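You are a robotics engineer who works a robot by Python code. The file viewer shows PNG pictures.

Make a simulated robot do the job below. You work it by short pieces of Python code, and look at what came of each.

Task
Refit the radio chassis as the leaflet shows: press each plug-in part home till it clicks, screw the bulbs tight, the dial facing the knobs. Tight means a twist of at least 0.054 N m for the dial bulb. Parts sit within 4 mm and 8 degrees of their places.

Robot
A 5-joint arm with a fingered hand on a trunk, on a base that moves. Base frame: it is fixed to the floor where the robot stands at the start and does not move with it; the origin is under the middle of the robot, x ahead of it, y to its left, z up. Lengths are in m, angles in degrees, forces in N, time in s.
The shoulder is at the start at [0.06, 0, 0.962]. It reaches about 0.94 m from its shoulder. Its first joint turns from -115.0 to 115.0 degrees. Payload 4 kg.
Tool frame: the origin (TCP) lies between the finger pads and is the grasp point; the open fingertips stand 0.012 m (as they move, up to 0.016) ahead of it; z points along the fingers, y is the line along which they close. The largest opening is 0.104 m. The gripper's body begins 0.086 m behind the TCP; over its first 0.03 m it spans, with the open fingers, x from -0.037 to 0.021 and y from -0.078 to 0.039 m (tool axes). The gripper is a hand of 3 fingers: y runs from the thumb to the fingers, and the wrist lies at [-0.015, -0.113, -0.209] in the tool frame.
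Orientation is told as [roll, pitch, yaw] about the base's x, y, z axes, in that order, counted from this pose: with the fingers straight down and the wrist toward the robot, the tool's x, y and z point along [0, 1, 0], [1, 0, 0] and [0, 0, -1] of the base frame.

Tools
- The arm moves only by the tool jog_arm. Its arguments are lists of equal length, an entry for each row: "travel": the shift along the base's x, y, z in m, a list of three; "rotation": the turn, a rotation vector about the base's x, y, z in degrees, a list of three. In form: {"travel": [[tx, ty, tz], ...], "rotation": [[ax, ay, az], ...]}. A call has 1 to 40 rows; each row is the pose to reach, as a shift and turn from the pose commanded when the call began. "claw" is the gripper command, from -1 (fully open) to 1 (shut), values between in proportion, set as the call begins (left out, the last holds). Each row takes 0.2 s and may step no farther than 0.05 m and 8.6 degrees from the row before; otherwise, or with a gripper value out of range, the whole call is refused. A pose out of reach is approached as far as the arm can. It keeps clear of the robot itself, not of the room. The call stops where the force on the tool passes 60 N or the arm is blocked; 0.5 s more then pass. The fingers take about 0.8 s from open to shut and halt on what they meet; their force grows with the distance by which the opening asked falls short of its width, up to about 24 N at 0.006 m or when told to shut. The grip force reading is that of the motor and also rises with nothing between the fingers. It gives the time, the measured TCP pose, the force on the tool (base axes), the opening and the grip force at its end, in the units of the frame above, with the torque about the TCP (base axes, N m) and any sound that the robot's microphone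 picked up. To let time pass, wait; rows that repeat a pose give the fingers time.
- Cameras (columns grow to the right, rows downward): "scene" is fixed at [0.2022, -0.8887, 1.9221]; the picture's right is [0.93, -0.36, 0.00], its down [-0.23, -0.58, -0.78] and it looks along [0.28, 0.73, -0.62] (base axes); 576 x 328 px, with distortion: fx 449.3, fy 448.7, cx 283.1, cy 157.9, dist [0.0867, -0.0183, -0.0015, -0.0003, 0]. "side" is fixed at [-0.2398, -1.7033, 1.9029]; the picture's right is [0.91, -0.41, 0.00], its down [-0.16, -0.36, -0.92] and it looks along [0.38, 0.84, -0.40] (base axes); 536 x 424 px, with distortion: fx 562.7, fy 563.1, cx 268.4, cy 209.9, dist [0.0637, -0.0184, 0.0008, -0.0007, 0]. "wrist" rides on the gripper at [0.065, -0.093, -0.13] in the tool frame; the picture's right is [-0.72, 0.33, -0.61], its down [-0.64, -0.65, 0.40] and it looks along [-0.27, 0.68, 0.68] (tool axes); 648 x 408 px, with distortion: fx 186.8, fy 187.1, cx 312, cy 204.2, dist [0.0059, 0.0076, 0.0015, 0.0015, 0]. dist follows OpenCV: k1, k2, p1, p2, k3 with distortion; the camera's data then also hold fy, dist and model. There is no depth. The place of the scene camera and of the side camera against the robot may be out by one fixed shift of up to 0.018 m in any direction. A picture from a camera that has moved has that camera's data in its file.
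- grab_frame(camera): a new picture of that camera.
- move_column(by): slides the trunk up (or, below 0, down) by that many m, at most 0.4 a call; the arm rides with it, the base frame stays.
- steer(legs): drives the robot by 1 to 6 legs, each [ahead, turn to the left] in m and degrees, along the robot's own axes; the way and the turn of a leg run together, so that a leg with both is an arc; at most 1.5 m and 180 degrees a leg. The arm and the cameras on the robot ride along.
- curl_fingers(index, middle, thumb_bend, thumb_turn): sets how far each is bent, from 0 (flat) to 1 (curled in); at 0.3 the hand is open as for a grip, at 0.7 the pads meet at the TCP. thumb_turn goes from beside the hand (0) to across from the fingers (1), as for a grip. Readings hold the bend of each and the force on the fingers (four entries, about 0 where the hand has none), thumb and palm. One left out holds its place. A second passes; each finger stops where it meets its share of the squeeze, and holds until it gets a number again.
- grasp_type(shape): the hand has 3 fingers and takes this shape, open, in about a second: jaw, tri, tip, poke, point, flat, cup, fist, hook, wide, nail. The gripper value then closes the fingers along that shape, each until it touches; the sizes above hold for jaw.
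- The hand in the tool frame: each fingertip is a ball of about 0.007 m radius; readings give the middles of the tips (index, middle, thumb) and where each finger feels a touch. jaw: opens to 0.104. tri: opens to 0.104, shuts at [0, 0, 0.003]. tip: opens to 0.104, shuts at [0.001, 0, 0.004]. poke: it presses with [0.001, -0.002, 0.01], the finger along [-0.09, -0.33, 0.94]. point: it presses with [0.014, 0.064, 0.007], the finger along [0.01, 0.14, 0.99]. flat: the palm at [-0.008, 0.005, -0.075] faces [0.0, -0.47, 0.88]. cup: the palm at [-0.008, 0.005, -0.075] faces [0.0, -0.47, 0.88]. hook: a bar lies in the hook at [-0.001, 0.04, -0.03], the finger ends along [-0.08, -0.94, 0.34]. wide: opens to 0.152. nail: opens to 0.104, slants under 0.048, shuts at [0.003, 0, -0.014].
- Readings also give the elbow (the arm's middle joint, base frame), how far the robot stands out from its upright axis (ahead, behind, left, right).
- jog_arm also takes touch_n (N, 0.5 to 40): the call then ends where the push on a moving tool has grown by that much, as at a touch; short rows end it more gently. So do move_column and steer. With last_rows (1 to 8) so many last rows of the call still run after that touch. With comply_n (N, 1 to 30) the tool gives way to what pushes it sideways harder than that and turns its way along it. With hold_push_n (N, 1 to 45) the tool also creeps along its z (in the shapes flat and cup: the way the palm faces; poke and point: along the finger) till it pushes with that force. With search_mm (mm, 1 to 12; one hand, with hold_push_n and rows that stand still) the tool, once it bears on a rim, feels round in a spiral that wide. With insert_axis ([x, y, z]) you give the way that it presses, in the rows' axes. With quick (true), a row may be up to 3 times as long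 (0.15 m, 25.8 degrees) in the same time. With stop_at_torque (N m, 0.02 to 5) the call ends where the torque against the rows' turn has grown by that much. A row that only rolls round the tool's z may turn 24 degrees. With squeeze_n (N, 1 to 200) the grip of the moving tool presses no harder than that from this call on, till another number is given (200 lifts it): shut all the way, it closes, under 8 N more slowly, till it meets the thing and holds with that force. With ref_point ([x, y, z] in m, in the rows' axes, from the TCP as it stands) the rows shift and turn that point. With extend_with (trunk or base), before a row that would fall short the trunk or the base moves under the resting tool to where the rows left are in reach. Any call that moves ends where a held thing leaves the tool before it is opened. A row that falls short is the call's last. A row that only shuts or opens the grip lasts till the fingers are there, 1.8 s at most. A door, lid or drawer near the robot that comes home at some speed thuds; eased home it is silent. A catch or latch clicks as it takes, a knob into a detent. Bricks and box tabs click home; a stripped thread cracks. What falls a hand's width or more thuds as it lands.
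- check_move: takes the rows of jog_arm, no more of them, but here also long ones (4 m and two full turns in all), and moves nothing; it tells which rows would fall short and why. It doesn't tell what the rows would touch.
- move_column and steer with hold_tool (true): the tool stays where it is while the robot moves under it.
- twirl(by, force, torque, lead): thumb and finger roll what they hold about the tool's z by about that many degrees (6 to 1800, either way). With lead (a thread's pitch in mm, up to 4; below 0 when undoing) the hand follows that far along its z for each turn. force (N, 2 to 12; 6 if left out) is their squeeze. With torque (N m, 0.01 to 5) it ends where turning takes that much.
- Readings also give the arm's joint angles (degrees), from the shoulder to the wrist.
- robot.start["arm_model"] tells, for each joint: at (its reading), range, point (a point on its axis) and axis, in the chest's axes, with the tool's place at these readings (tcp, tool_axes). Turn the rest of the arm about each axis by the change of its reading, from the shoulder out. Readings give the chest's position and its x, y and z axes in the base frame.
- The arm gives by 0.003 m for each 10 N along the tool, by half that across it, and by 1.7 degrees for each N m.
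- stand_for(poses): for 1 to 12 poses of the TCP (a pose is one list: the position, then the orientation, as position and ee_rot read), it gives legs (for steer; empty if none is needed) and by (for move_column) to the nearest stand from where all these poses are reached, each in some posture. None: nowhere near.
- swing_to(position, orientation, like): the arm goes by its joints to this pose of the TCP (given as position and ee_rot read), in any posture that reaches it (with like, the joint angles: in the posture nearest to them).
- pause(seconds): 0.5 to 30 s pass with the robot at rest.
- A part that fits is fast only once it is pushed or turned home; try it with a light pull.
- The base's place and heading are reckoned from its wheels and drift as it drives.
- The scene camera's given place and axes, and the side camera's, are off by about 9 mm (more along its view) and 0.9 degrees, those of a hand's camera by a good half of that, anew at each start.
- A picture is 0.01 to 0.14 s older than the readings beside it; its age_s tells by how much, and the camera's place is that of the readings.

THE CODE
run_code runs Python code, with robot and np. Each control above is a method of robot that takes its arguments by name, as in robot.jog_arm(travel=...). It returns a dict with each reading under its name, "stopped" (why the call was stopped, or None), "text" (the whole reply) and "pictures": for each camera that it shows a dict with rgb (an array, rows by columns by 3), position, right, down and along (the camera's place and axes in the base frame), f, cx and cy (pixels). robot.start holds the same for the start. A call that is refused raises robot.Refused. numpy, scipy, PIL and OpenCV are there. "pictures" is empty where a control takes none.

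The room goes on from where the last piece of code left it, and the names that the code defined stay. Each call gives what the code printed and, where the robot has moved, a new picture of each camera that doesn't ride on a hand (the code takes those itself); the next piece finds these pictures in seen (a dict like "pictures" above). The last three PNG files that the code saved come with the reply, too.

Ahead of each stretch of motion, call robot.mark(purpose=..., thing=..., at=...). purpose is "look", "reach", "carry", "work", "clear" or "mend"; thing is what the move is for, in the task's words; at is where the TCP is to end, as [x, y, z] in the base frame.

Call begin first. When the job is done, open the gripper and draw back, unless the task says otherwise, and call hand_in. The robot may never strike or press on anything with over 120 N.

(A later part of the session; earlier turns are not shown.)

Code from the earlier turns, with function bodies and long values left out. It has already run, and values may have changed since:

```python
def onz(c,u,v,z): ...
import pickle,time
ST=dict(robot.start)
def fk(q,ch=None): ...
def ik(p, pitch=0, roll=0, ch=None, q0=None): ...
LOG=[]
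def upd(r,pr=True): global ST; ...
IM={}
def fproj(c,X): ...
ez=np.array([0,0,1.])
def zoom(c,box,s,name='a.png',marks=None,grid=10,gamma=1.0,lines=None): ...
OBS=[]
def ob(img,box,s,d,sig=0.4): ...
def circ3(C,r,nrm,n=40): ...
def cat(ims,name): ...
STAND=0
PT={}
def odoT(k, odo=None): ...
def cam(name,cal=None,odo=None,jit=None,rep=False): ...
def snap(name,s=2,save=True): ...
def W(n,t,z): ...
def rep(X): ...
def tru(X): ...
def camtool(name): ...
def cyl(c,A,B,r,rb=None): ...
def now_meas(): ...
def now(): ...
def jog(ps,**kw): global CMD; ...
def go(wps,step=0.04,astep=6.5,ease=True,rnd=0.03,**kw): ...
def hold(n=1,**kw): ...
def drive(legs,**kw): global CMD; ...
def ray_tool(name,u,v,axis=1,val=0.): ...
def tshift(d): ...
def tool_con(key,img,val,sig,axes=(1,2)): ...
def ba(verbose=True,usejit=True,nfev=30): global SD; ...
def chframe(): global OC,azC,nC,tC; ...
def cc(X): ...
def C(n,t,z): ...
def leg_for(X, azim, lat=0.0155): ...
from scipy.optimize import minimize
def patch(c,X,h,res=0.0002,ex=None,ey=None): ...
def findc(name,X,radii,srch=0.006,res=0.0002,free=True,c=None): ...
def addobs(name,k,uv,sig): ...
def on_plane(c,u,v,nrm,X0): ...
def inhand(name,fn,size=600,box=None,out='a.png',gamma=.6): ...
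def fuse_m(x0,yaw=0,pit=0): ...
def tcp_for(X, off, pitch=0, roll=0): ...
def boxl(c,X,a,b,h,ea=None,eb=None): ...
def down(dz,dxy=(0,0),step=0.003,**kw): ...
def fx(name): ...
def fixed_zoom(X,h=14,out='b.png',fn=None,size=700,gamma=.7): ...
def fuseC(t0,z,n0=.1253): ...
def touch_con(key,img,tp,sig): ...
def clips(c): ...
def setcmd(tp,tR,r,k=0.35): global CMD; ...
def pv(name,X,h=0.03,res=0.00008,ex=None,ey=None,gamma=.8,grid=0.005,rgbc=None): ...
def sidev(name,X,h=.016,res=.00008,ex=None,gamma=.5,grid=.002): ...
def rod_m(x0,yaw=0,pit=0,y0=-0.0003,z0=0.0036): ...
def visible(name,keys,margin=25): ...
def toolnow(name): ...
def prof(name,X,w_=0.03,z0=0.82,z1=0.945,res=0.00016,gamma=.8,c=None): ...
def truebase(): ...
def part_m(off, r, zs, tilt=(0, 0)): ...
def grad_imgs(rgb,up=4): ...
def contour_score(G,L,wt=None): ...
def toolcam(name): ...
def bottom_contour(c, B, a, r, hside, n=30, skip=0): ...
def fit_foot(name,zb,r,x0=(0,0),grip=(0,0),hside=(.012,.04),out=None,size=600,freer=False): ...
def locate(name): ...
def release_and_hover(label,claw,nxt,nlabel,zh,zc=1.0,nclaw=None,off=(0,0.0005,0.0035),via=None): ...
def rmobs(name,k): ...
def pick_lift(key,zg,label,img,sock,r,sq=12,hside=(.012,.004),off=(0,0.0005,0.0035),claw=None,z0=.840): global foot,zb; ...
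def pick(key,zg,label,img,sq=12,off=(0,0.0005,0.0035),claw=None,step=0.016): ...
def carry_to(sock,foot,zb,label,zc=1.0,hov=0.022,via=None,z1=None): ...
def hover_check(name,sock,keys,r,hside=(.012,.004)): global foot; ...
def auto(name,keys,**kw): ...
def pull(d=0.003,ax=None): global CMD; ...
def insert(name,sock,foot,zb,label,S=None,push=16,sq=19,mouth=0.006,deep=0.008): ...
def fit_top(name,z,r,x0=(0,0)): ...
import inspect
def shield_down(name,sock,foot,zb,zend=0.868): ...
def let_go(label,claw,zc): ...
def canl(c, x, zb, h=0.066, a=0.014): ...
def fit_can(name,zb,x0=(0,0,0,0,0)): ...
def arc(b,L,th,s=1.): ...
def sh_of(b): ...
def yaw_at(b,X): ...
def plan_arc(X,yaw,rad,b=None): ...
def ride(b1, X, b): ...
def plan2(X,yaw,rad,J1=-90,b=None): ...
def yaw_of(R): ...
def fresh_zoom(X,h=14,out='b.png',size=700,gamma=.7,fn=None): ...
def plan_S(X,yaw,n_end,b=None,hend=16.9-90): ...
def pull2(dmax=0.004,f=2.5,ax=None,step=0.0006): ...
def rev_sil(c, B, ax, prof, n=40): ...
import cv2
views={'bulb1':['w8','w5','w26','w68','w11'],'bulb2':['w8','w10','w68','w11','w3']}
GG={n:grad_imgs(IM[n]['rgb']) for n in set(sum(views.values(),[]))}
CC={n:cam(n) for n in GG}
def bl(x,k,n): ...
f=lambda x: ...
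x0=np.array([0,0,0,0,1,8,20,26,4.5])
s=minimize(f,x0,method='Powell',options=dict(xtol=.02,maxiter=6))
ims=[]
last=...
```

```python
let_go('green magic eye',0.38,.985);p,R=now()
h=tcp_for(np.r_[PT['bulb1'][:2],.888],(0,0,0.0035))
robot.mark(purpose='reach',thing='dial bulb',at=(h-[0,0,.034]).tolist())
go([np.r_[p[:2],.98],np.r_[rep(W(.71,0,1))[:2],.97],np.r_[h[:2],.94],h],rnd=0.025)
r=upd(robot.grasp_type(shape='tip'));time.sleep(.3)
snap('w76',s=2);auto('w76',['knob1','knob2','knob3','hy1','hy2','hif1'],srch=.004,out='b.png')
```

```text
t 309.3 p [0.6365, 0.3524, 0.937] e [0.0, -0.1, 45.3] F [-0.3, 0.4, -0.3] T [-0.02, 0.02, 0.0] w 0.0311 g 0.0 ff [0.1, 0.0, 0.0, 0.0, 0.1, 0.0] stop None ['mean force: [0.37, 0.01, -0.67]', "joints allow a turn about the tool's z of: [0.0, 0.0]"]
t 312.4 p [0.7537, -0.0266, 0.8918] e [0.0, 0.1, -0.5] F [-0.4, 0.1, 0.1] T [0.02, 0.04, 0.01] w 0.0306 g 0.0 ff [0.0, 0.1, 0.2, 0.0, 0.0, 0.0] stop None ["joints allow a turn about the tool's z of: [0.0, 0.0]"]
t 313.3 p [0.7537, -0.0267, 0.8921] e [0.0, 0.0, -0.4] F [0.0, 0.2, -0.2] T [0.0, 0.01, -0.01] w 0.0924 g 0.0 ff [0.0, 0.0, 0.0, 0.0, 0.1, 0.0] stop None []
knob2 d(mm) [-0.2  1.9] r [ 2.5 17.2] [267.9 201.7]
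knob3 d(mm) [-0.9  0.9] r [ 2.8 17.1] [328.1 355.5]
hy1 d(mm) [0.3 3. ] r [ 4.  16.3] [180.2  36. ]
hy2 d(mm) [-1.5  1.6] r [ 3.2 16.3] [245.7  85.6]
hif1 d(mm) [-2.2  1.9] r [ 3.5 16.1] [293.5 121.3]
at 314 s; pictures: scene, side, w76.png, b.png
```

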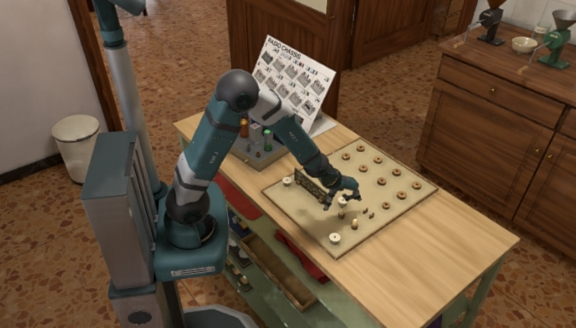

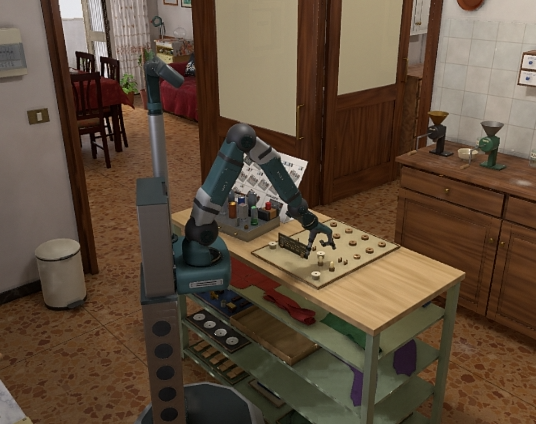

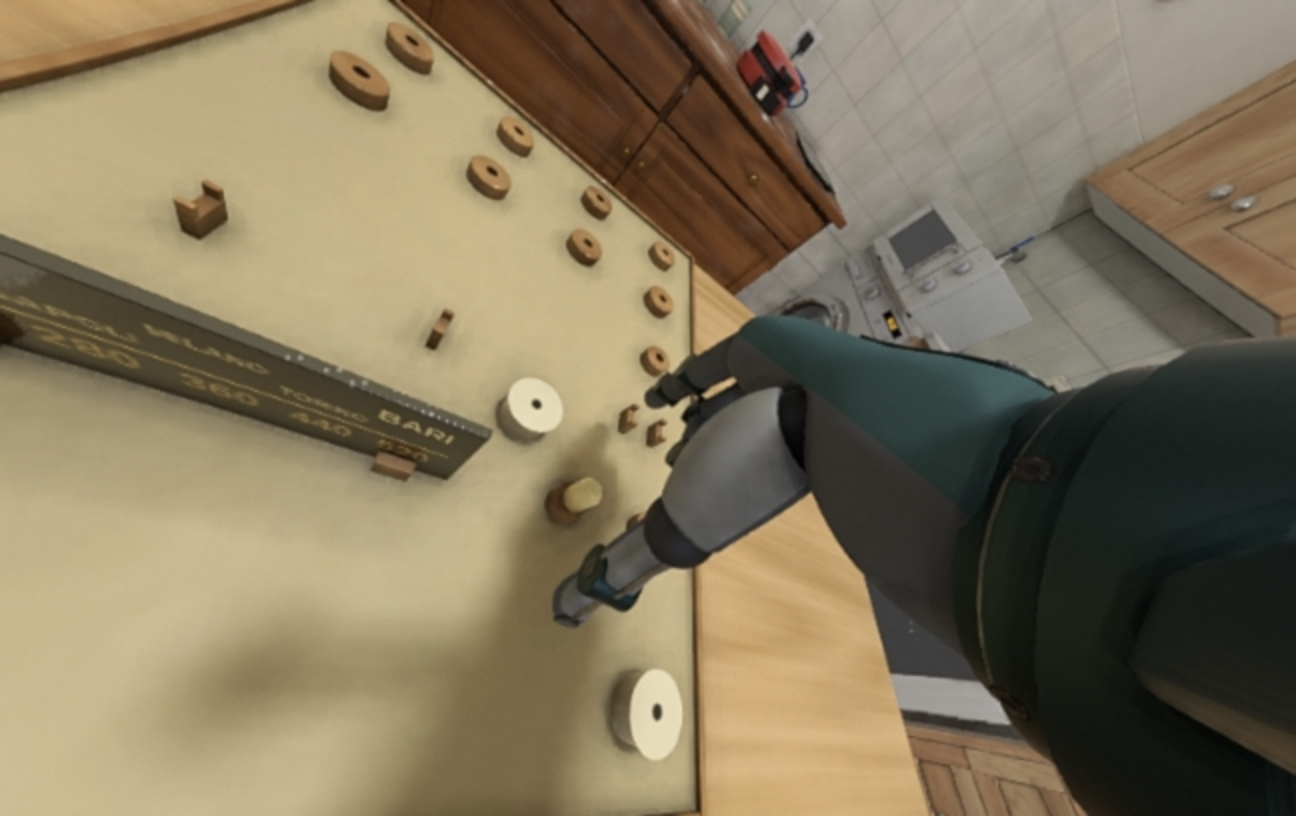

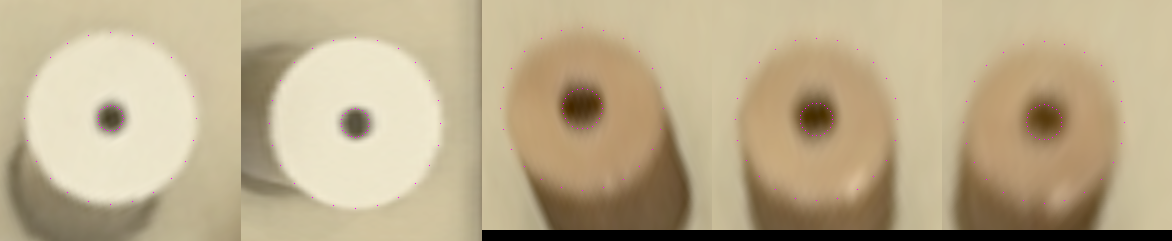

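```python
ba(False)
BPROF=[(0.001,.0074),(.0195,.0075),(.0237,.0045)]
def fit_bulb(name,zg,x0=(0,0),tilt=False,mask=None,size=560):
    # zg: tool z of the glass's lower end
    c=toolcam(name);G=grad_imgs(c['rgb'])
    def L(x):
        B=np.array([x[0],x[1],zg]);ax=np.array([x[2],x[3],-1.]) if tilt else -ez;ax=ax/np.linalg.norm(ax)
        S=rev_sil(c,B,ax,BPROF)
        return [S] if mask is None else mask(S)
    n=4 if tilt else 2;sc=np.array([.001,.001,.04,.04])[:n];xx=np.r_[x0,0,0][:n]
    best=max((contour_score(G,L(xx+np.r_[i,j,0,0][:n])),i,j) for i in np.arange(-.003,.0031,.0005) for j in np.arange(-.003,.0031,.0005))
    y0=np.r_[best[1]*1000,best[2]*1000,0,0][:n]
    s=minimize(lambda y:-contour_score(G,L(xx+y*sc)),y0,method='Nelder-Mead',options=dict(xatol=.02,initial_simplex=np.vstack([y0,y0+np.eye(n)*.4])));x=xx+s.x*sc
    Ls=L(x);m=np.vstack(Ls).mean(0).astype(int);return x,zoom(c,(m[0]-25,m[1]-25,m[0]+25,m[1]+25),size/50,None,lines=Ls,gamma=.8)
p,R=locate('w76');S=R.T@(np.r_[PT['bulb1'][:2],.841]-p);x,I=fit_bulb('w76',S[2],S[:2]);I.save('a.png');print(S,x,'cmd-meas',R.T@(tru(now()[0])-p))
```

```text
[-0.0008 -0.0006  0.0501] [-0.0008  0.0001] cmd-meas [-0.0011 -0.0007 -0.0005]
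at 314 s; pictures: a.png
```

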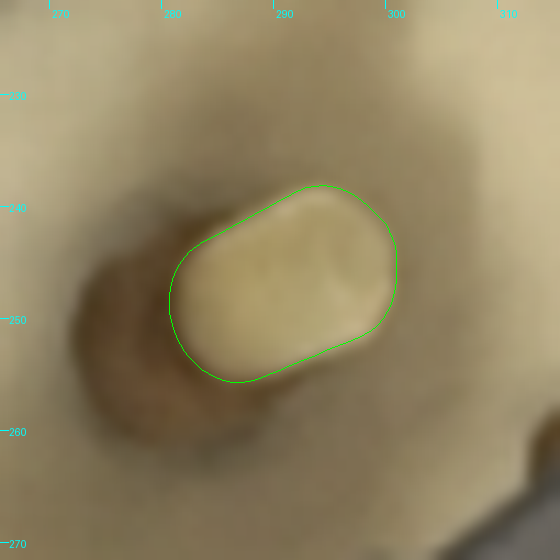

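```python
def bulb_down(name,x,ztcp=.858,tgt=(.0003,-.0003)):
    p,R=locate(name);Q,_=odoT(STAND);err=R@np.r_[np.array(x[:2])-tgt,0]-0.6*(tru(now()[0])-p);err[2]=0;err=Q.T@err;p0,_=now()
    g=np.r_[(p0+err)[:2],ztcp];robot.mark(purpose='reach',thing='dial bulb',at=g.tolist())
    go([p0+(g-p0)*[1,1,.35],g],step=.011,rnd=.006,claw=.54);time.sleep(.4)
bulb_down('w76',x)
snap('w77',save=False);auto('w77',['knob2','knob3'],srch=.003,out='b.png');ba(False)
p,R=locate('w77');S=R.T@(np.r_[PT['bulb1'][:2],.841]-p);x,I=fit_bulb('w77',S[2],S[:2]);print(S,x,ST['fingertips'])
c=toolcam('w77');cat([I,zoom(c,(270,200,350,280),7,None,gamma=.8,marks=fproj(c,np.array(ST['fingertips'])))],'a.png')
```

```text
t 315.0 p [0.7552, -0.0278, 0.8567] e [0.0, 0.0, -0.5] F [0.3, -0.2, -0.6] T [-0.01, 0.02, -0.01] w 0.0301 g 7.9 ff [0.0, 0.0, 0.0, 0.0, 0.0, 0.0] stop None ["joints allow a turn about the tool's z of: [0.0, 0.0]"]
knob2 d(mm) [-0.1 -0.9] r [ 2.7 17.2] [281.5 188.2]
knob3 d(mm) [-0.6 -1.6] r [ 2.9 17.1] [353.6 362.4]
[ 0.0003 -0.0015  0.0164] [-0.     -0.0009] [[0.0009, 0.0186, 0.003], [-0.0092, -0.0031, -0.0475], [-0.0001, -0.0238, 0.0021]]
at 315 s; pictures: scene, side, b.png, a.png
```

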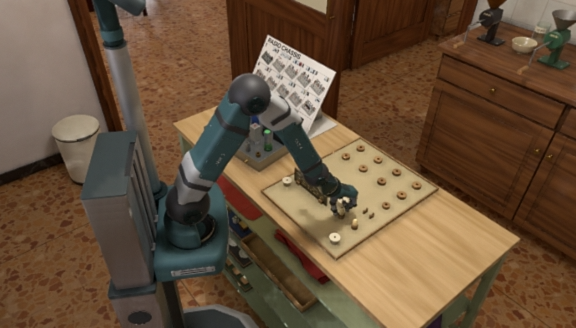

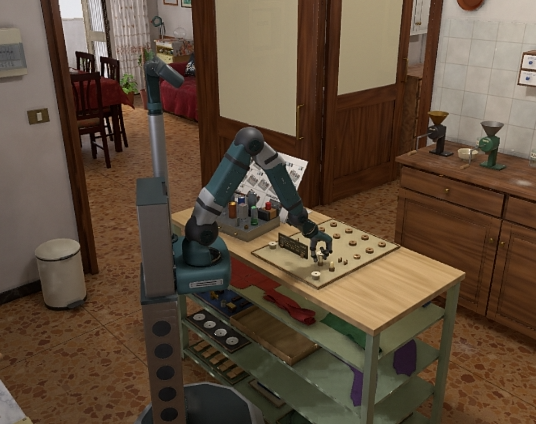

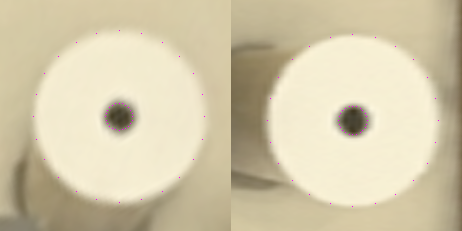

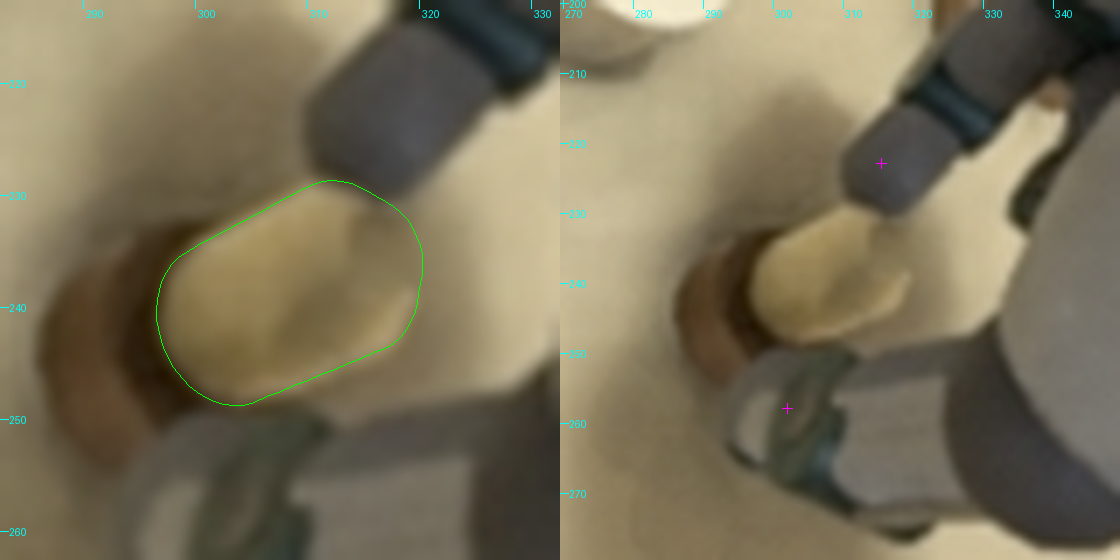

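```python
zg=S[2]
r=hold(3,claw=0.80,squeeze_n=5);print(ST['fingertips']);time.sleep(.2);snap('g_b1',save=False)
p,R=now();robot.mark(purpose='carry',thing='dial bulb',at=rep(PT['bh1']+[0,0,zg]).tolist())
go([p+[0,0,.03]],step=0.012);time.sleep(.4);snap('l_b1',save=False)
ims=[]
for n in('g_b1','l_b1'):
    c=toolcam(n);L=[rev_sil(c,np.array([0,-.001,zg]),-ez,BPROF),rev_sil(c,np.array([0,-.001,zg]),ez,[(0,.0045),(.012,.0045)])];ims.append(zoom(c,(280,212,335,267),12,None,lines=L,gamma=.8))
cat(ims,'a.png');fresh_zoom(tru(ST['position'])-[0,0,.015],h=12)
```

```text
t 316.7 p [0.755, -0.0278, 0.857] e [0.0, 0.0, -0.5] F [0.1, 0.8, 0.2] T [-0.04, -0.01, 0.03] w 0.0112 g 5.1 ff [3.7, 0.0, 0.0, 0.0, 3.9, 0.0] stop None ['mean force: [-0.09, -0.13, 0.02]', 'touch: [[0.0021, 0.0068, 0.0045], -, [0.0011, -0.0088, 0.003]]', "joints allow a turn about the tool's z of: [0.0, 0.0]"]
[[0.0013, 0.0117, 0.0043], [-0.0092, -0.0032, -0.0551], [0.001, -0.0143, 0.0032]]
t 318.0 p [0.7557, -0.029, 0.8885] e [0.0, -0.1, -0.9] F [0.1, -0.2, 0.9] T [0.04, 0.02, 0.02] w 0.0128 g 5.0 ff [4.5, 0.1, 0.0, 0.0, 4.6, 0.0] stop None ['touch: [[0.0026, 0.0065, 0.0033], -, [0.0009, -0.0086, 0.0028]]', "joints allow a turn about the tool's z of: [0.0, 0.0]"]
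at 318 s; pictures: scene, side, a.png, b.png
```

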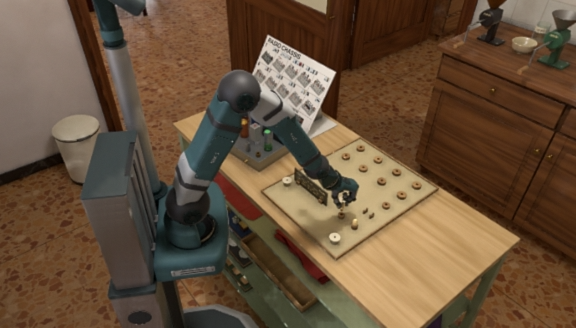

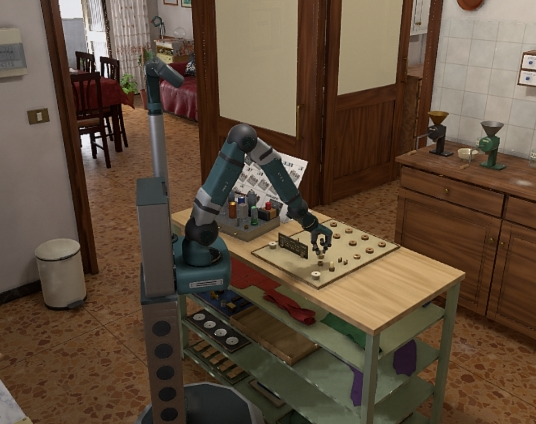

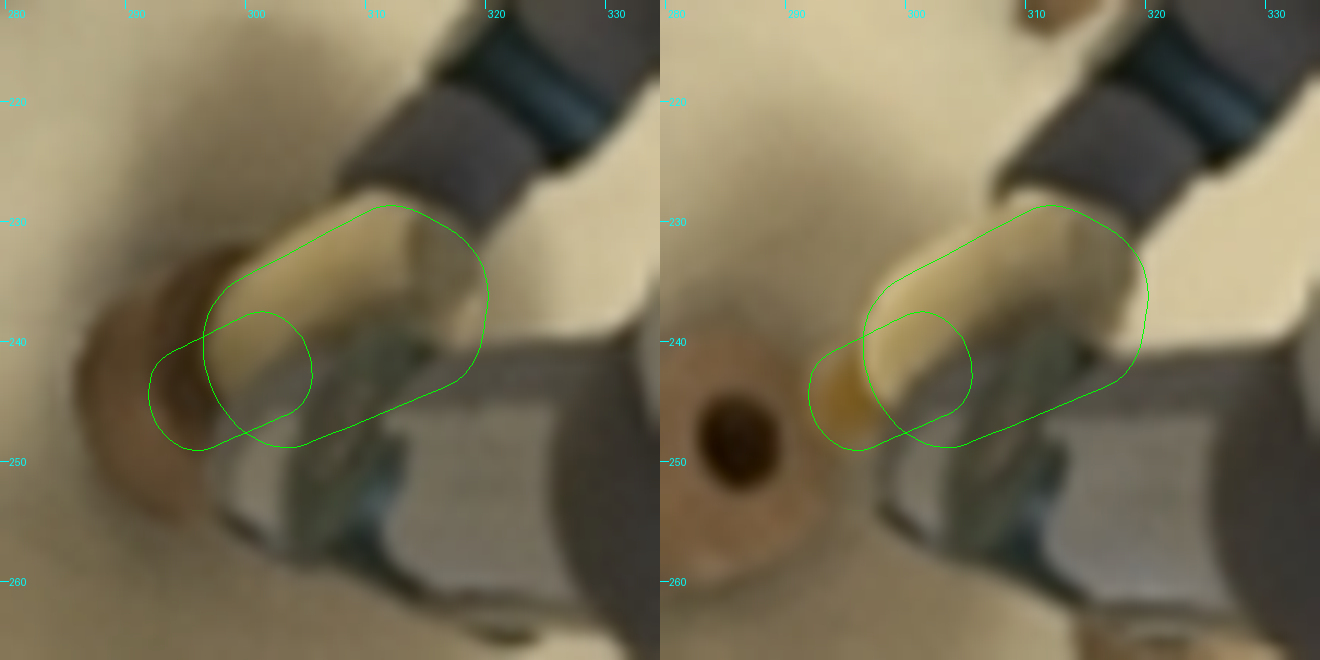

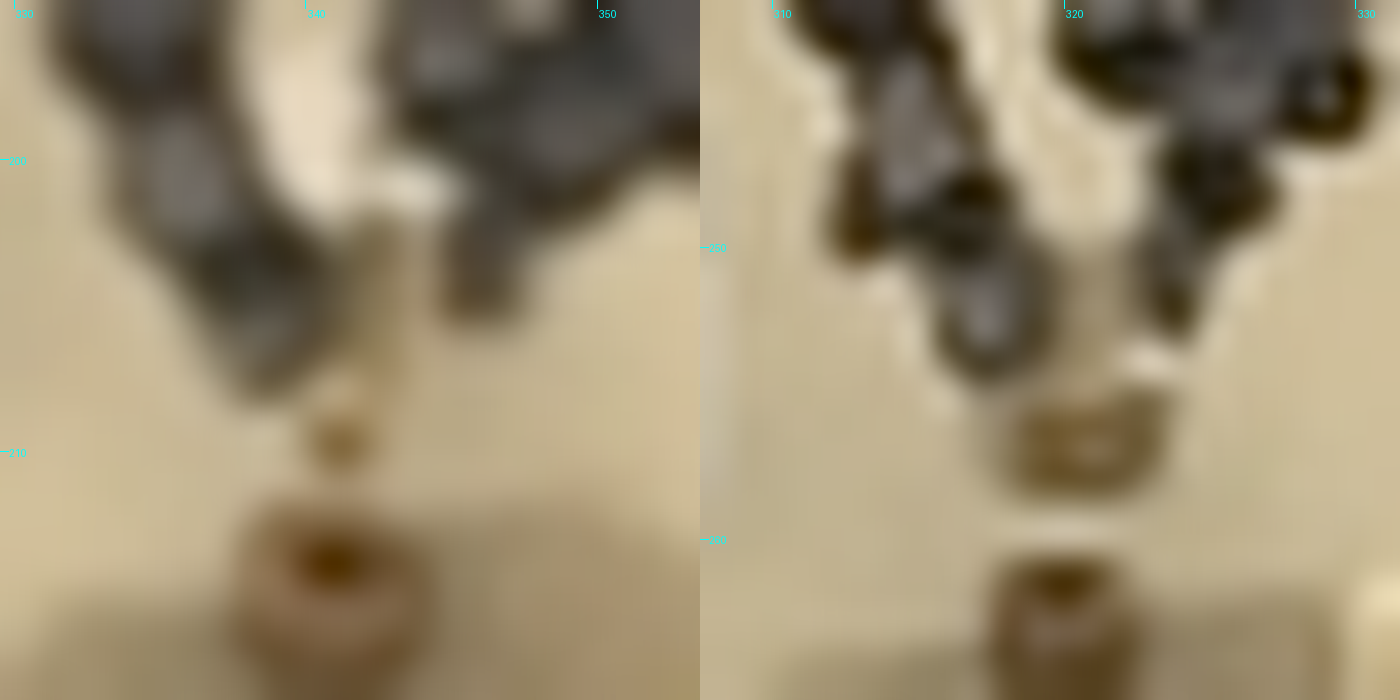

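```python
zc_=zg+.012;foot=np.array([.0004,-.001])
carry_to('bh1',foot,zc_,'dial bulb',zc=.975,hov=0.009,via=[W(.63,.15,1.0)],z1=0.94)
snap('w78',s=2);auto('w78',['if1s','if2s','bh2'],srch=.003,out='b.png')
c=toolcam('w78');p,R=camtool('w78');S=R.T@(PT['bh1']-p);print(S)
L=[rev_sil(c,np.array([.0006,-.0008,zg]),-ez,BPROF),rev_sil(c,np.array([.0004,-.001,zg]),ez,[(0,.0043),(.012,.0043)]),fproj(c,circ3(S,.009,ez)),fproj(c,circ3(S,.0046,ez))];zoom(c,(270,212,335,277),14,'a.png',lines=L,gamma=.8,grid=5)
```

```text
t 322.4 p [0.4806, 0.5663, 0.92] e [0.1, 0.0, 69.5] F [-0.5, -0.8, 0.6] T [-0.02, -0.02, -0.02] w 0.0118 g 5.0 ff [4.1, 0.1, 0.1, 0.1, 4.2, 0.0] stop None ['touch: [[0.0021, 0.0068, 0.0028], -, [0.0019, -0.0075, 0.0025]]', "joints allow a turn about the tool's z of: [0.0, 0.0]"]
if1s d(mm) [ 3.  -0.9] r [3.9] [395.4 297.5]
[ 0.0022 -0.0016  0.0359]
at 322 s; pictures: scene, side, w78.png, b.png, a.png
```

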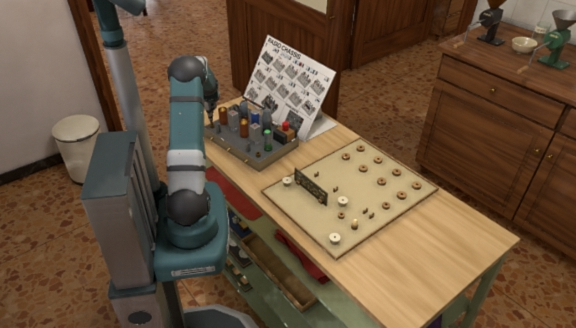

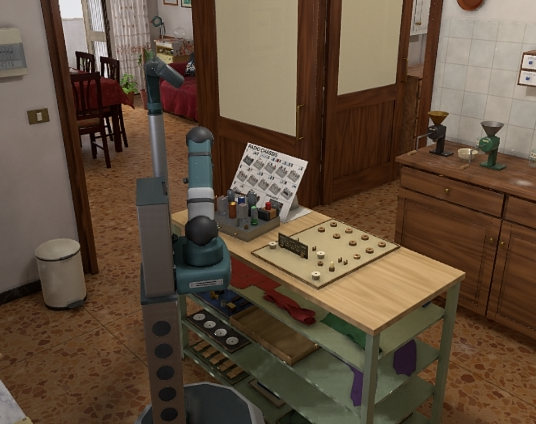

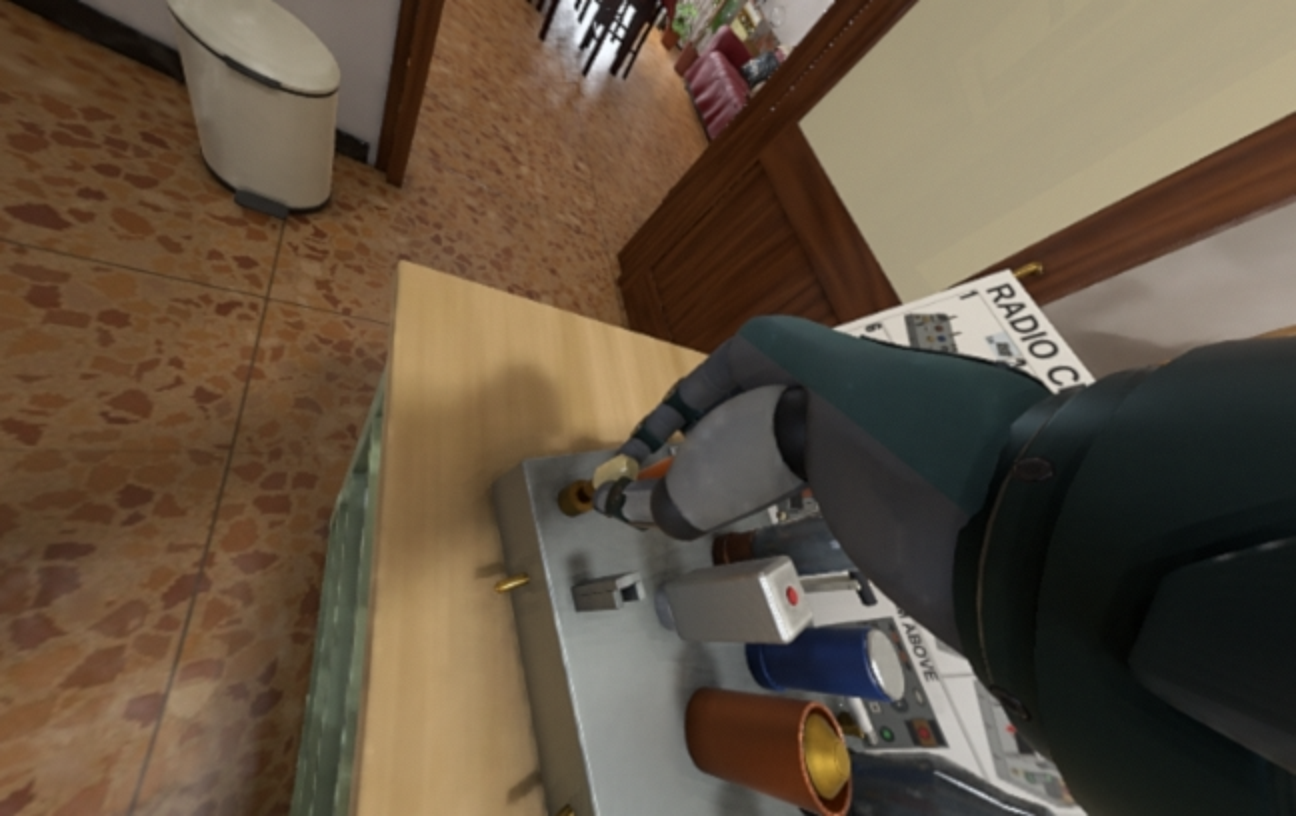

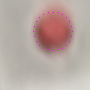

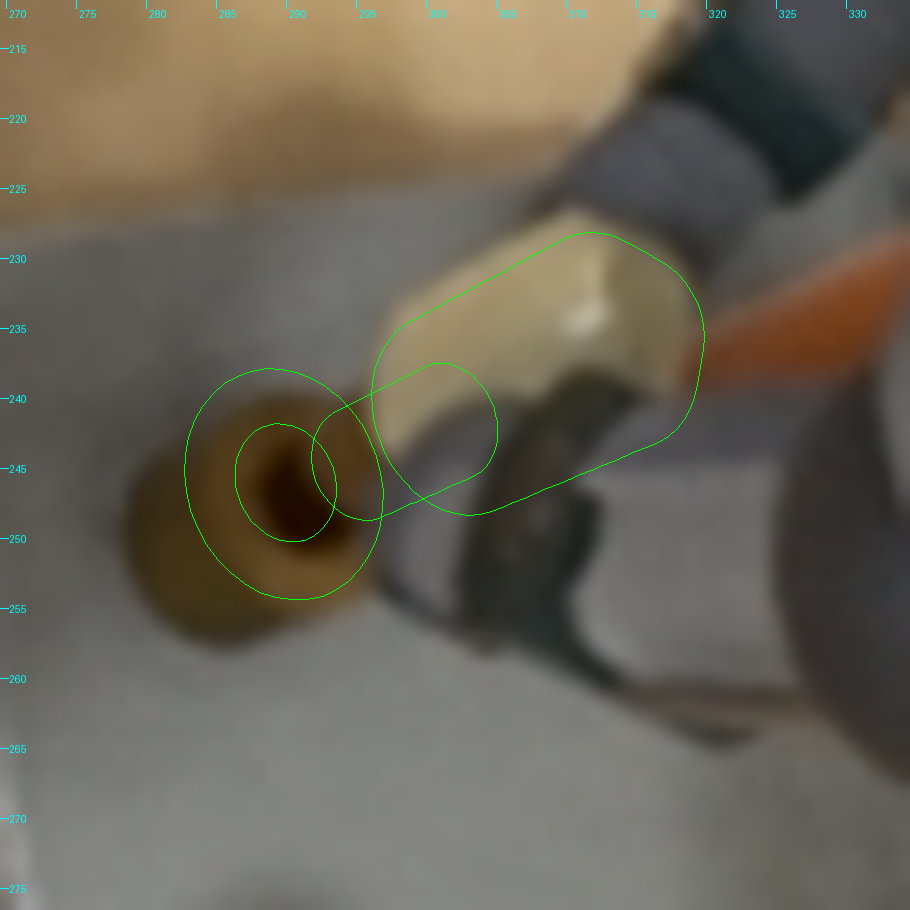

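```python
c=toolcam('w78')
Y,uv,rr,I=findc('w78',np.array([.0002,-.0022,S[2]]),(.0046,.009),.002,c=c);print(Y,uv,rr)
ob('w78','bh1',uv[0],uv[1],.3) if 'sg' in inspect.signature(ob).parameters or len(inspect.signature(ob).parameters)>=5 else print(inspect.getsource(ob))
ba(False);p,R=locate('w78');print('socket',R.T@(PT['bh1']-p),'cmd-meas',R.T@(tru(now()[0])-p),onz(c,291.4,247.2,S[2]))
def mk(S):
    m=(S[:,1]<244)&(S[:,0]<309);i=np.where(m)[0];i=np.roll(i,-int(np.argmax(np.diff(np.r_[i,i[0]+len(S)]))+1));return [S[i]]
xs=[]
for n in('l_b1','w78'):
    x,I=fit_bulb(n,zg,(.0005,-.0005),mask=mk);print(x);xs.append(I)
cat(xs,'a.png')
```

```text
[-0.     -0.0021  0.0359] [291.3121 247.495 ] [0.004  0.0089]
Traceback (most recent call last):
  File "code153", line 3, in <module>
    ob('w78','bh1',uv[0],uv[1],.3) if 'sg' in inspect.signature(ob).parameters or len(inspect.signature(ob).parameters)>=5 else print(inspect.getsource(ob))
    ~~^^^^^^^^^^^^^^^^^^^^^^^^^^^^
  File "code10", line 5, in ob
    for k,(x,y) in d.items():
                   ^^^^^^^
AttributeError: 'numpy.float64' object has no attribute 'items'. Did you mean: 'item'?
at 322 s; pictures: none, as the robot has not moved
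```

```python
OBS.append(('w78','bh1',uv[0],uv[1],.3))
ba(False);p,R=locate('w78');print('socket',R.T@(PT['bh1']-p),'cmd-meas',R.T@(tru(now()[0])-p),onz(c,291.4,247.2,S[2]))
def mk(S):
    m=(S[:,1]<244)&(S[:,0]<309);i=np.where(m)[0];i=np.roll(i,-int(np.argmax(np.diff(np.r_[i,i[0]+len(S)]))+1));return [S[i]]
xs=[]
for n in('l_b1','w78'):
    x,I=fit_bulb(n,zg,(.0005,-.0005),mask=mk);print(x);xs.append(I)
cat(xs,'a.png')
```

```text
socket [ 0.0002 -0.002   0.0355] cmd-meas [ 0.0004 -0.0009 -0.0015] [ 0.0001 -0.0017  0.0359]
[0.0007 0.0001]
[0.0015 0.0004]
at 322 s; pictures: a.png
```

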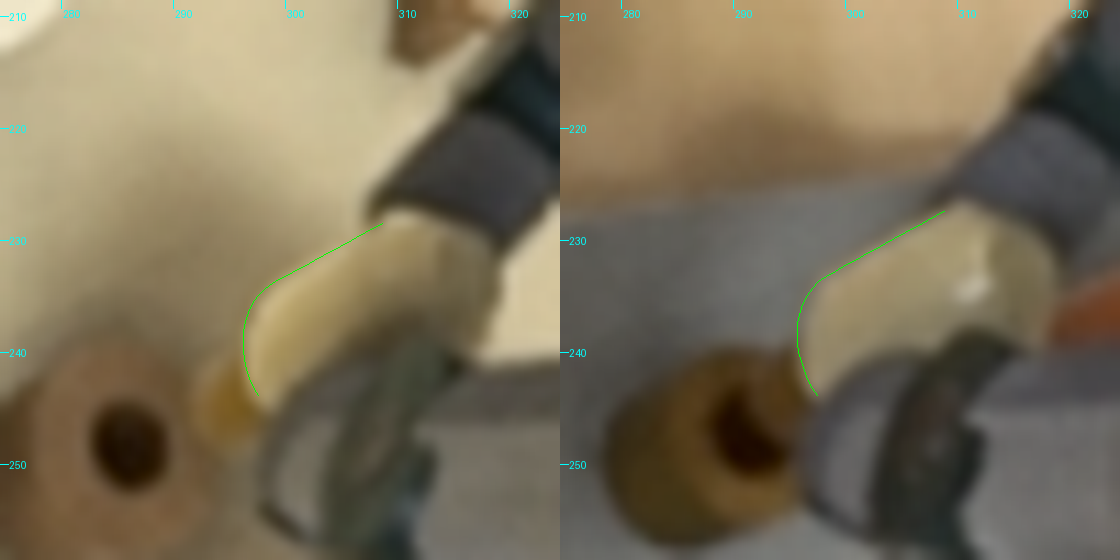

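```python
def bulb_in(name,sock,e,D=0.0185):
    p,R=locate(name);Q,_=odoT(STAND);err=Q.T@(R@np.r_[e,0]);err[2]=0;p0,R0_=now()
    robot.mark(purpose='work',thing='dial bulb',at=(p0+err-[0,0,.018]).tolist())
    Ra=fk(ik(p0)[0])[1];Rb=fk(ik(p0+err)[0])[1]@Ra.T@R0_
    n=int(np.ceil(D/.0017));r=jog([(p0+err-[0,0,D*i/n],Rb) for i in range(1,n+1)],touch_n=2.2)
    print('cap end above holder top',r['position'][2]-zc_-PT[sock][2],ST['fingertips']);return r
r=bulb_in('w78','bh1',(-.0008,-.0010))
time.sleep(.3);snap('w79',save=False);c=toolcam('w79');zoom(c,(270,212,335,277),14,'a.png',gamma=.8,grid=5)
```

```text
t 324.6 p [0.4804, 0.5657, 0.909] e [0.1, 0.0, 69.4] F [0.9, -1.5, 2.6] T [-0.01, 0.0, 0.01] w 0.0096 g 4.8 ff [3.8, 0.0, 0.1, 0.0, 5.0, 0.0] stop stopped in row 8: the force on the tool changed by as much as was asked; the commanded pose now lies on the row's line, as far along as the tool got ['touch: [[0.0009, 0.006, 0.0045], -, [0.0008, -0.0087, 0.0034]]', "joints allow a turn about the tool's z of: [0.0, 0.0]", "stopped in row 8: the force on the tool changed by as much as was asked; the commanded pose now lies on the row's line, as far along as the tool got"]
cap end above holder top -0.0027955267185980626 [[0.0009, 0.0106, 0.0045], [-0.0087, -0.0025, -0.0574], [0.0003, -0.0131, 0.0036]]
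at 325 s; pictures: scene, side, a.png
```

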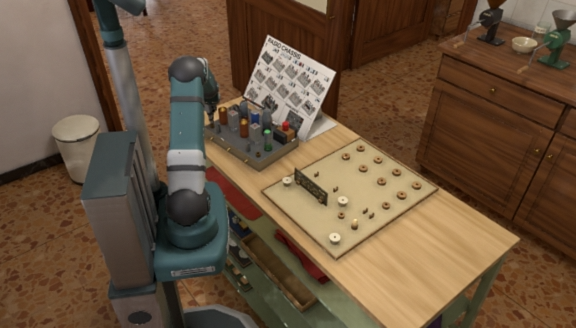

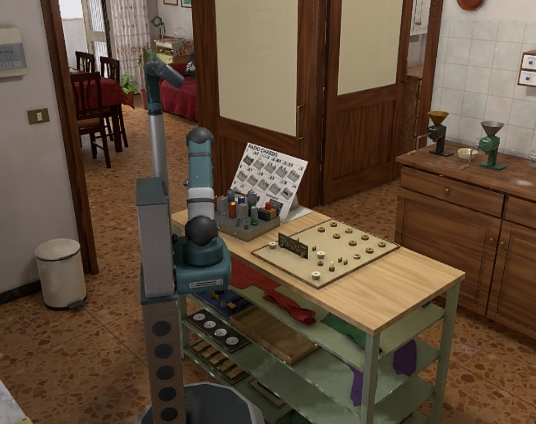

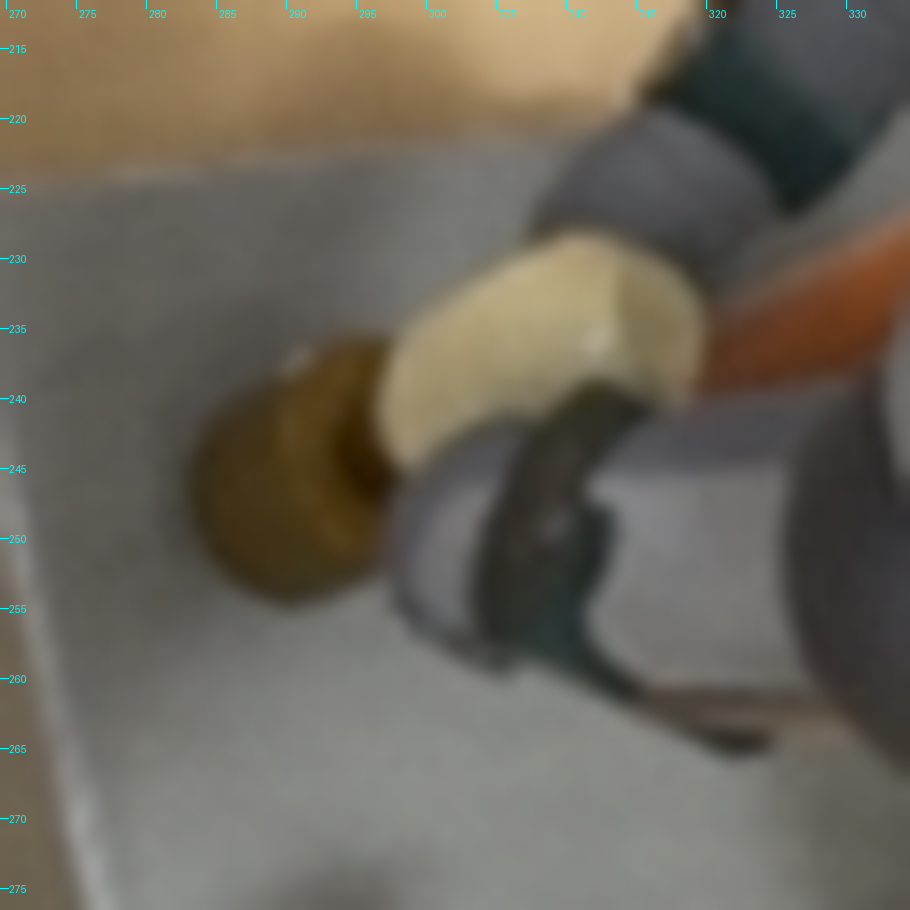

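```python
auto('w79',['if1s'],srch=.003,out='b.png')
c=toolcam('w79');p,R=locate('w79');S=R.T@(PT['bh1']-p);print(S)
G=grad_imgs(c['rgb'])
def Lh(x):
    B=np.array([x[0]/1000,x[1]/1000,S[2]+.0135]);return bottom_contour(c,B,-ez,.009,(.008,.006))
s=minimize(lambda x:-contour_score(G,Lh(x)),S[:2]*1000,method='Nelder-Mead',options=dict(initial_simplex=S[:2]*1000+np.array([[0,0],[.5,0],[0,.5]])));print('holder in tool',s.x);H=np.r_[s.x/1000,S[2]]
x,I=fit_bulb('w79',zg,(.0005,-.0005),mask=mk);print('glass',x)
i1=zoom(c,(275,215,325,265),14,None,gamma=.6,grid=5,lines=Lh(s.x)+[fproj(c,circ3(H,.009,ez)),fproj(c,circ3(H,.0046,ez))])
i2=zoom(c,(275,215,325,265),14,None,gamma=.6,grid=5)
cat([i1,i2],'a.png')
c=toolcam('l_b1');i1=zoom(c,(280,225,310,255),24,None,gamma=1.2,grid=5,lines=[fproj(c,circ3(np.array([.0005,-.0002,zg+L_]),.0043,ez)) for L_ in(.008,.011,.014)]);i2=zoom(c,(280,225,310,255),24,None,gamma=1.2,grid=5);cat([i1,i2],'b.png')
fresh_zoom(PT['bh1']+[0,0,.01],h=10,out='c.png')
```

```text
if1s d(mm) [0.3 0.8] r [3.8] [405.8 295.2]
[ 0.0005 -0.0007  0.0252]
holder in tool [ 0.4241 -0.4726]
glass [0.0003 0.0002]
at 325 s; pictures: a.png, b.png, c.png
```

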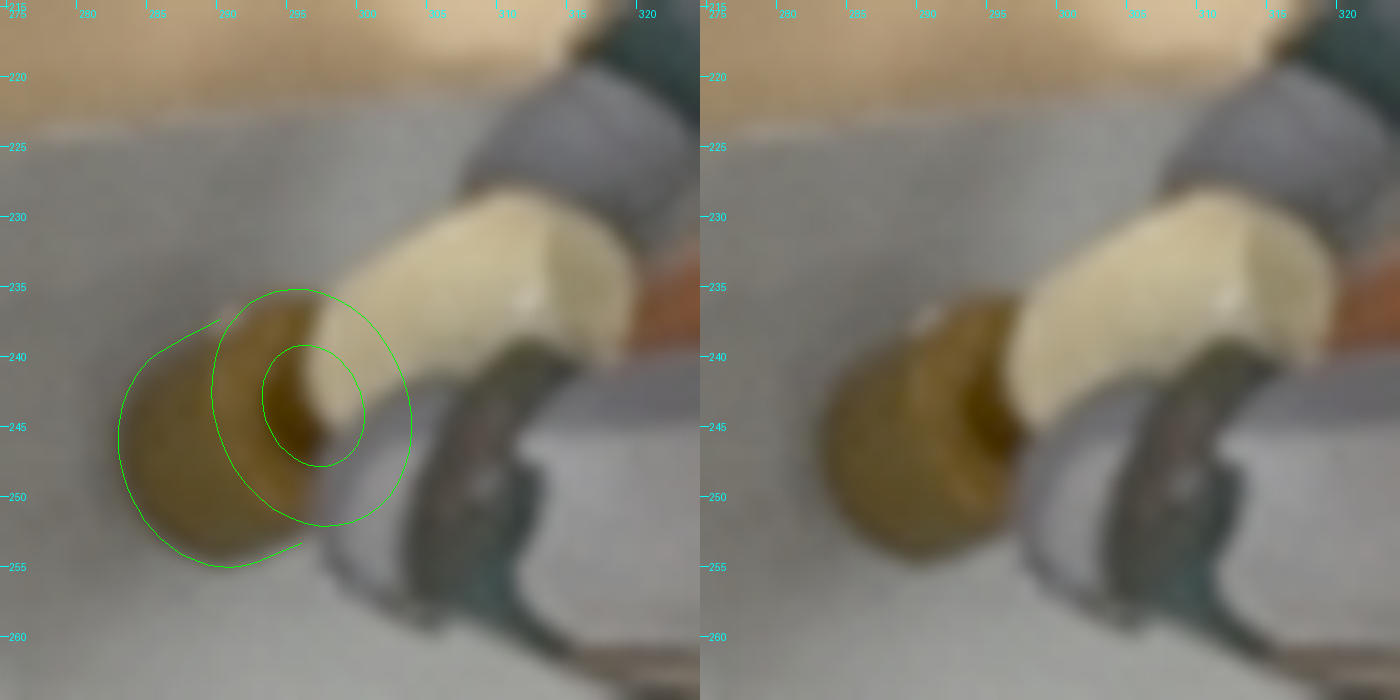

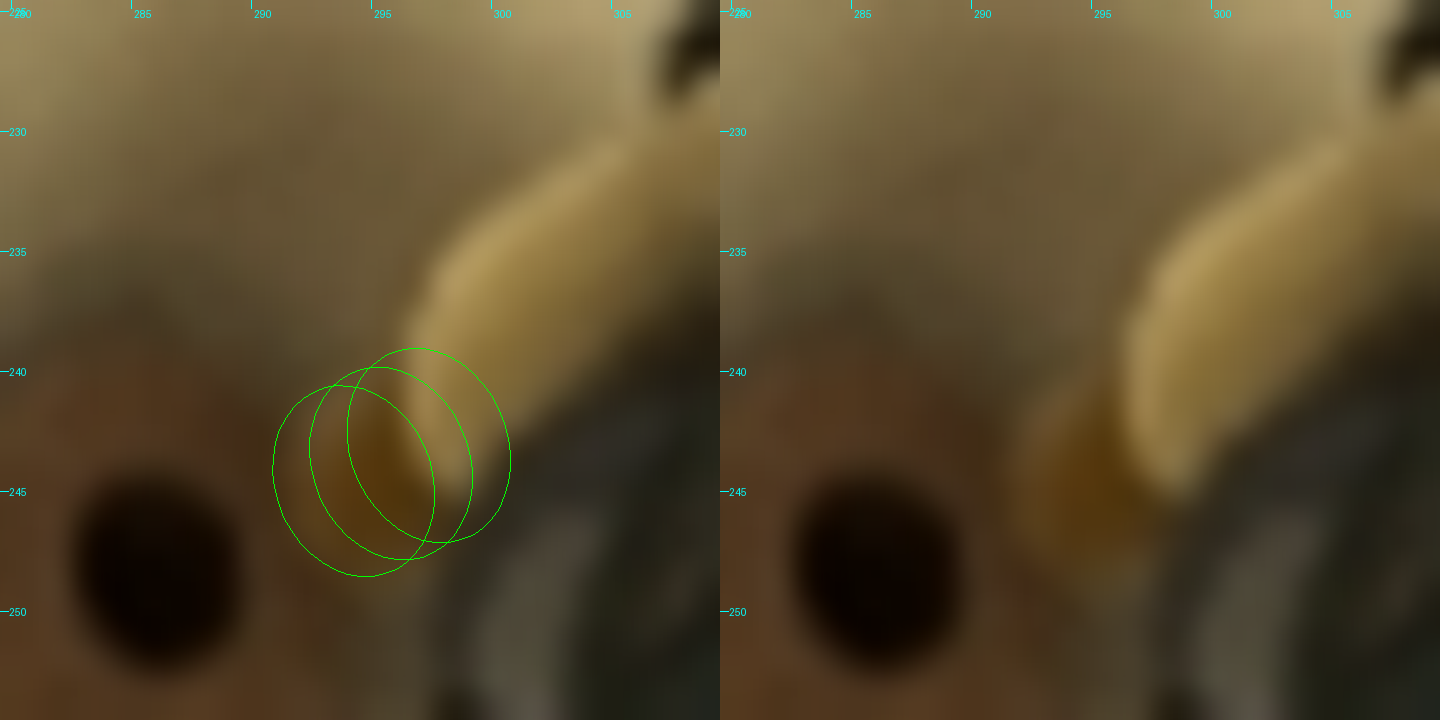

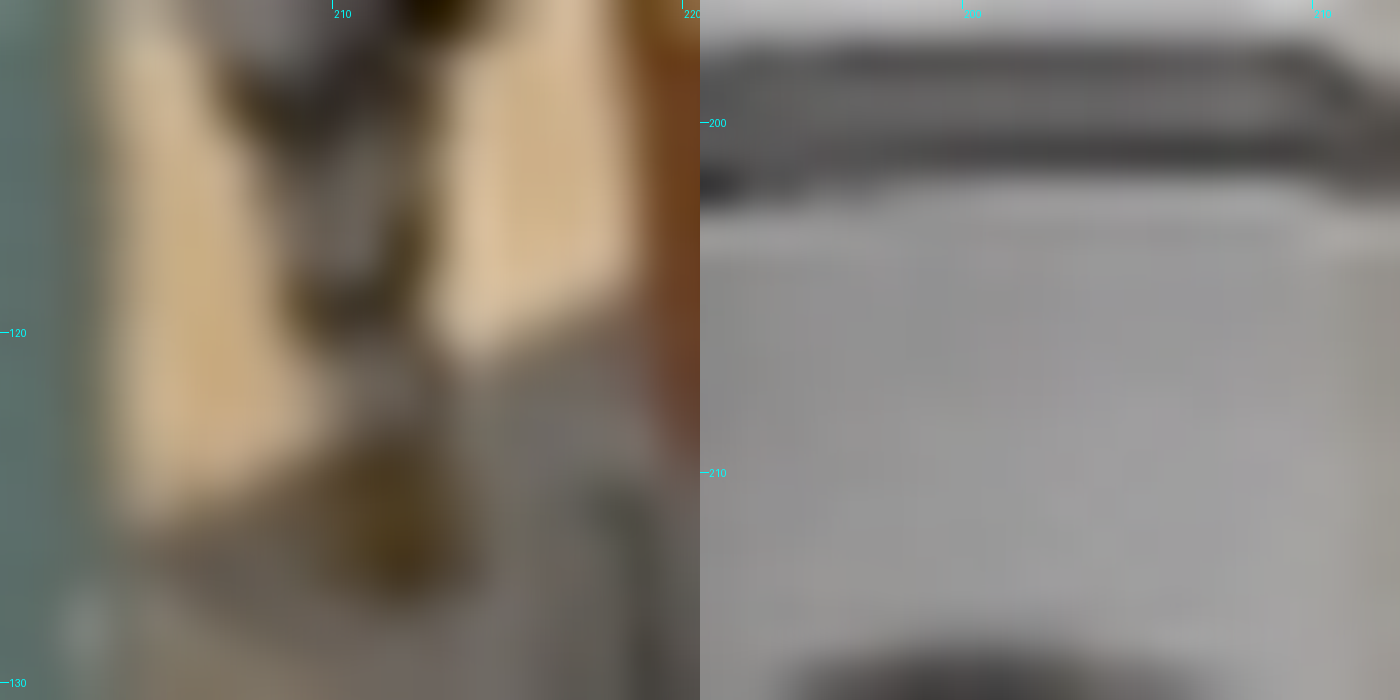

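```python
CMD=None
r=upd(robot.twirl(by=360,force=6,torque=0.07,lead=1.8));print(r['text'])
time.sleep(.3);snap('w80',save=False);c=toolcam('w80');p,R=camtool('w80');S=R.T@(PT['bh1']-p);print(S)
zoom(c,(275,210,335,270),14,'a.png',gamma=.7,grid=5,lines=[rev_sil(c,np.array([.0004,-.0005,S[2]-g_]),-ez,BPROF) for g_ in(.009,)])
```

```text
t 343.1 p [0.48, 0.5665, 0.9073] e [0.1, 0.0, 69.5] F [0.3, -0.5, 0.0] T [0.01, -0.02, -0.01] w 0.0166 g 0.0 ff [0.0, 0.0, 0.0, 0.0, 0.0, 0.0] stop None ['fingers rolled: 362.0', 'strokes: 9']
time_s: 343.1
position: [0.48, 0.5665, 0.9073]
ee_rot: [0.1, 0.0, 69.5]
force: [0.3, -0.5, 0.0]
wrist_torque: [0.01, -0.02, -0.01]
width: 0.0166
grip_force: 0.0
shape: tip
bend: [0.64, 0.94, 0.66, 1.0]
finger forces: [0.0, 0.0, 0.0, 0.0, 0.0, 0.0]
fingertips: [[0.0062, 0.015, 0.0033], [-0.009, -0.0031, -0.0489], [-0.0057, -0.0173, 0.0035]]
joint angles: [-83.0, 37.5, 0.0, 94.8, 0.0, 10.7, 0.3]
elbow: [0.3544, 0.1868, 1.3275]
trunk travel left (down, up): [-0.594, 0.396]
robot x, y, heading: [0.2187, -0.025, -13.2]
stands out: [0.286, 0.286, 0.678, 0.326]
chest position: [0.2157, -0.0219, 1.0804]
chest axes: [[0.9734, -0.2293, 0.0], [0.2293, 0.9734, -0.0003], [0.0, 0.0003, 1.0]]
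fingers rolled: 362.0
strokes: 9
[-0.0005 -0.0006  0.0224]
at 343 s; pictures: scene, side, a.png
```

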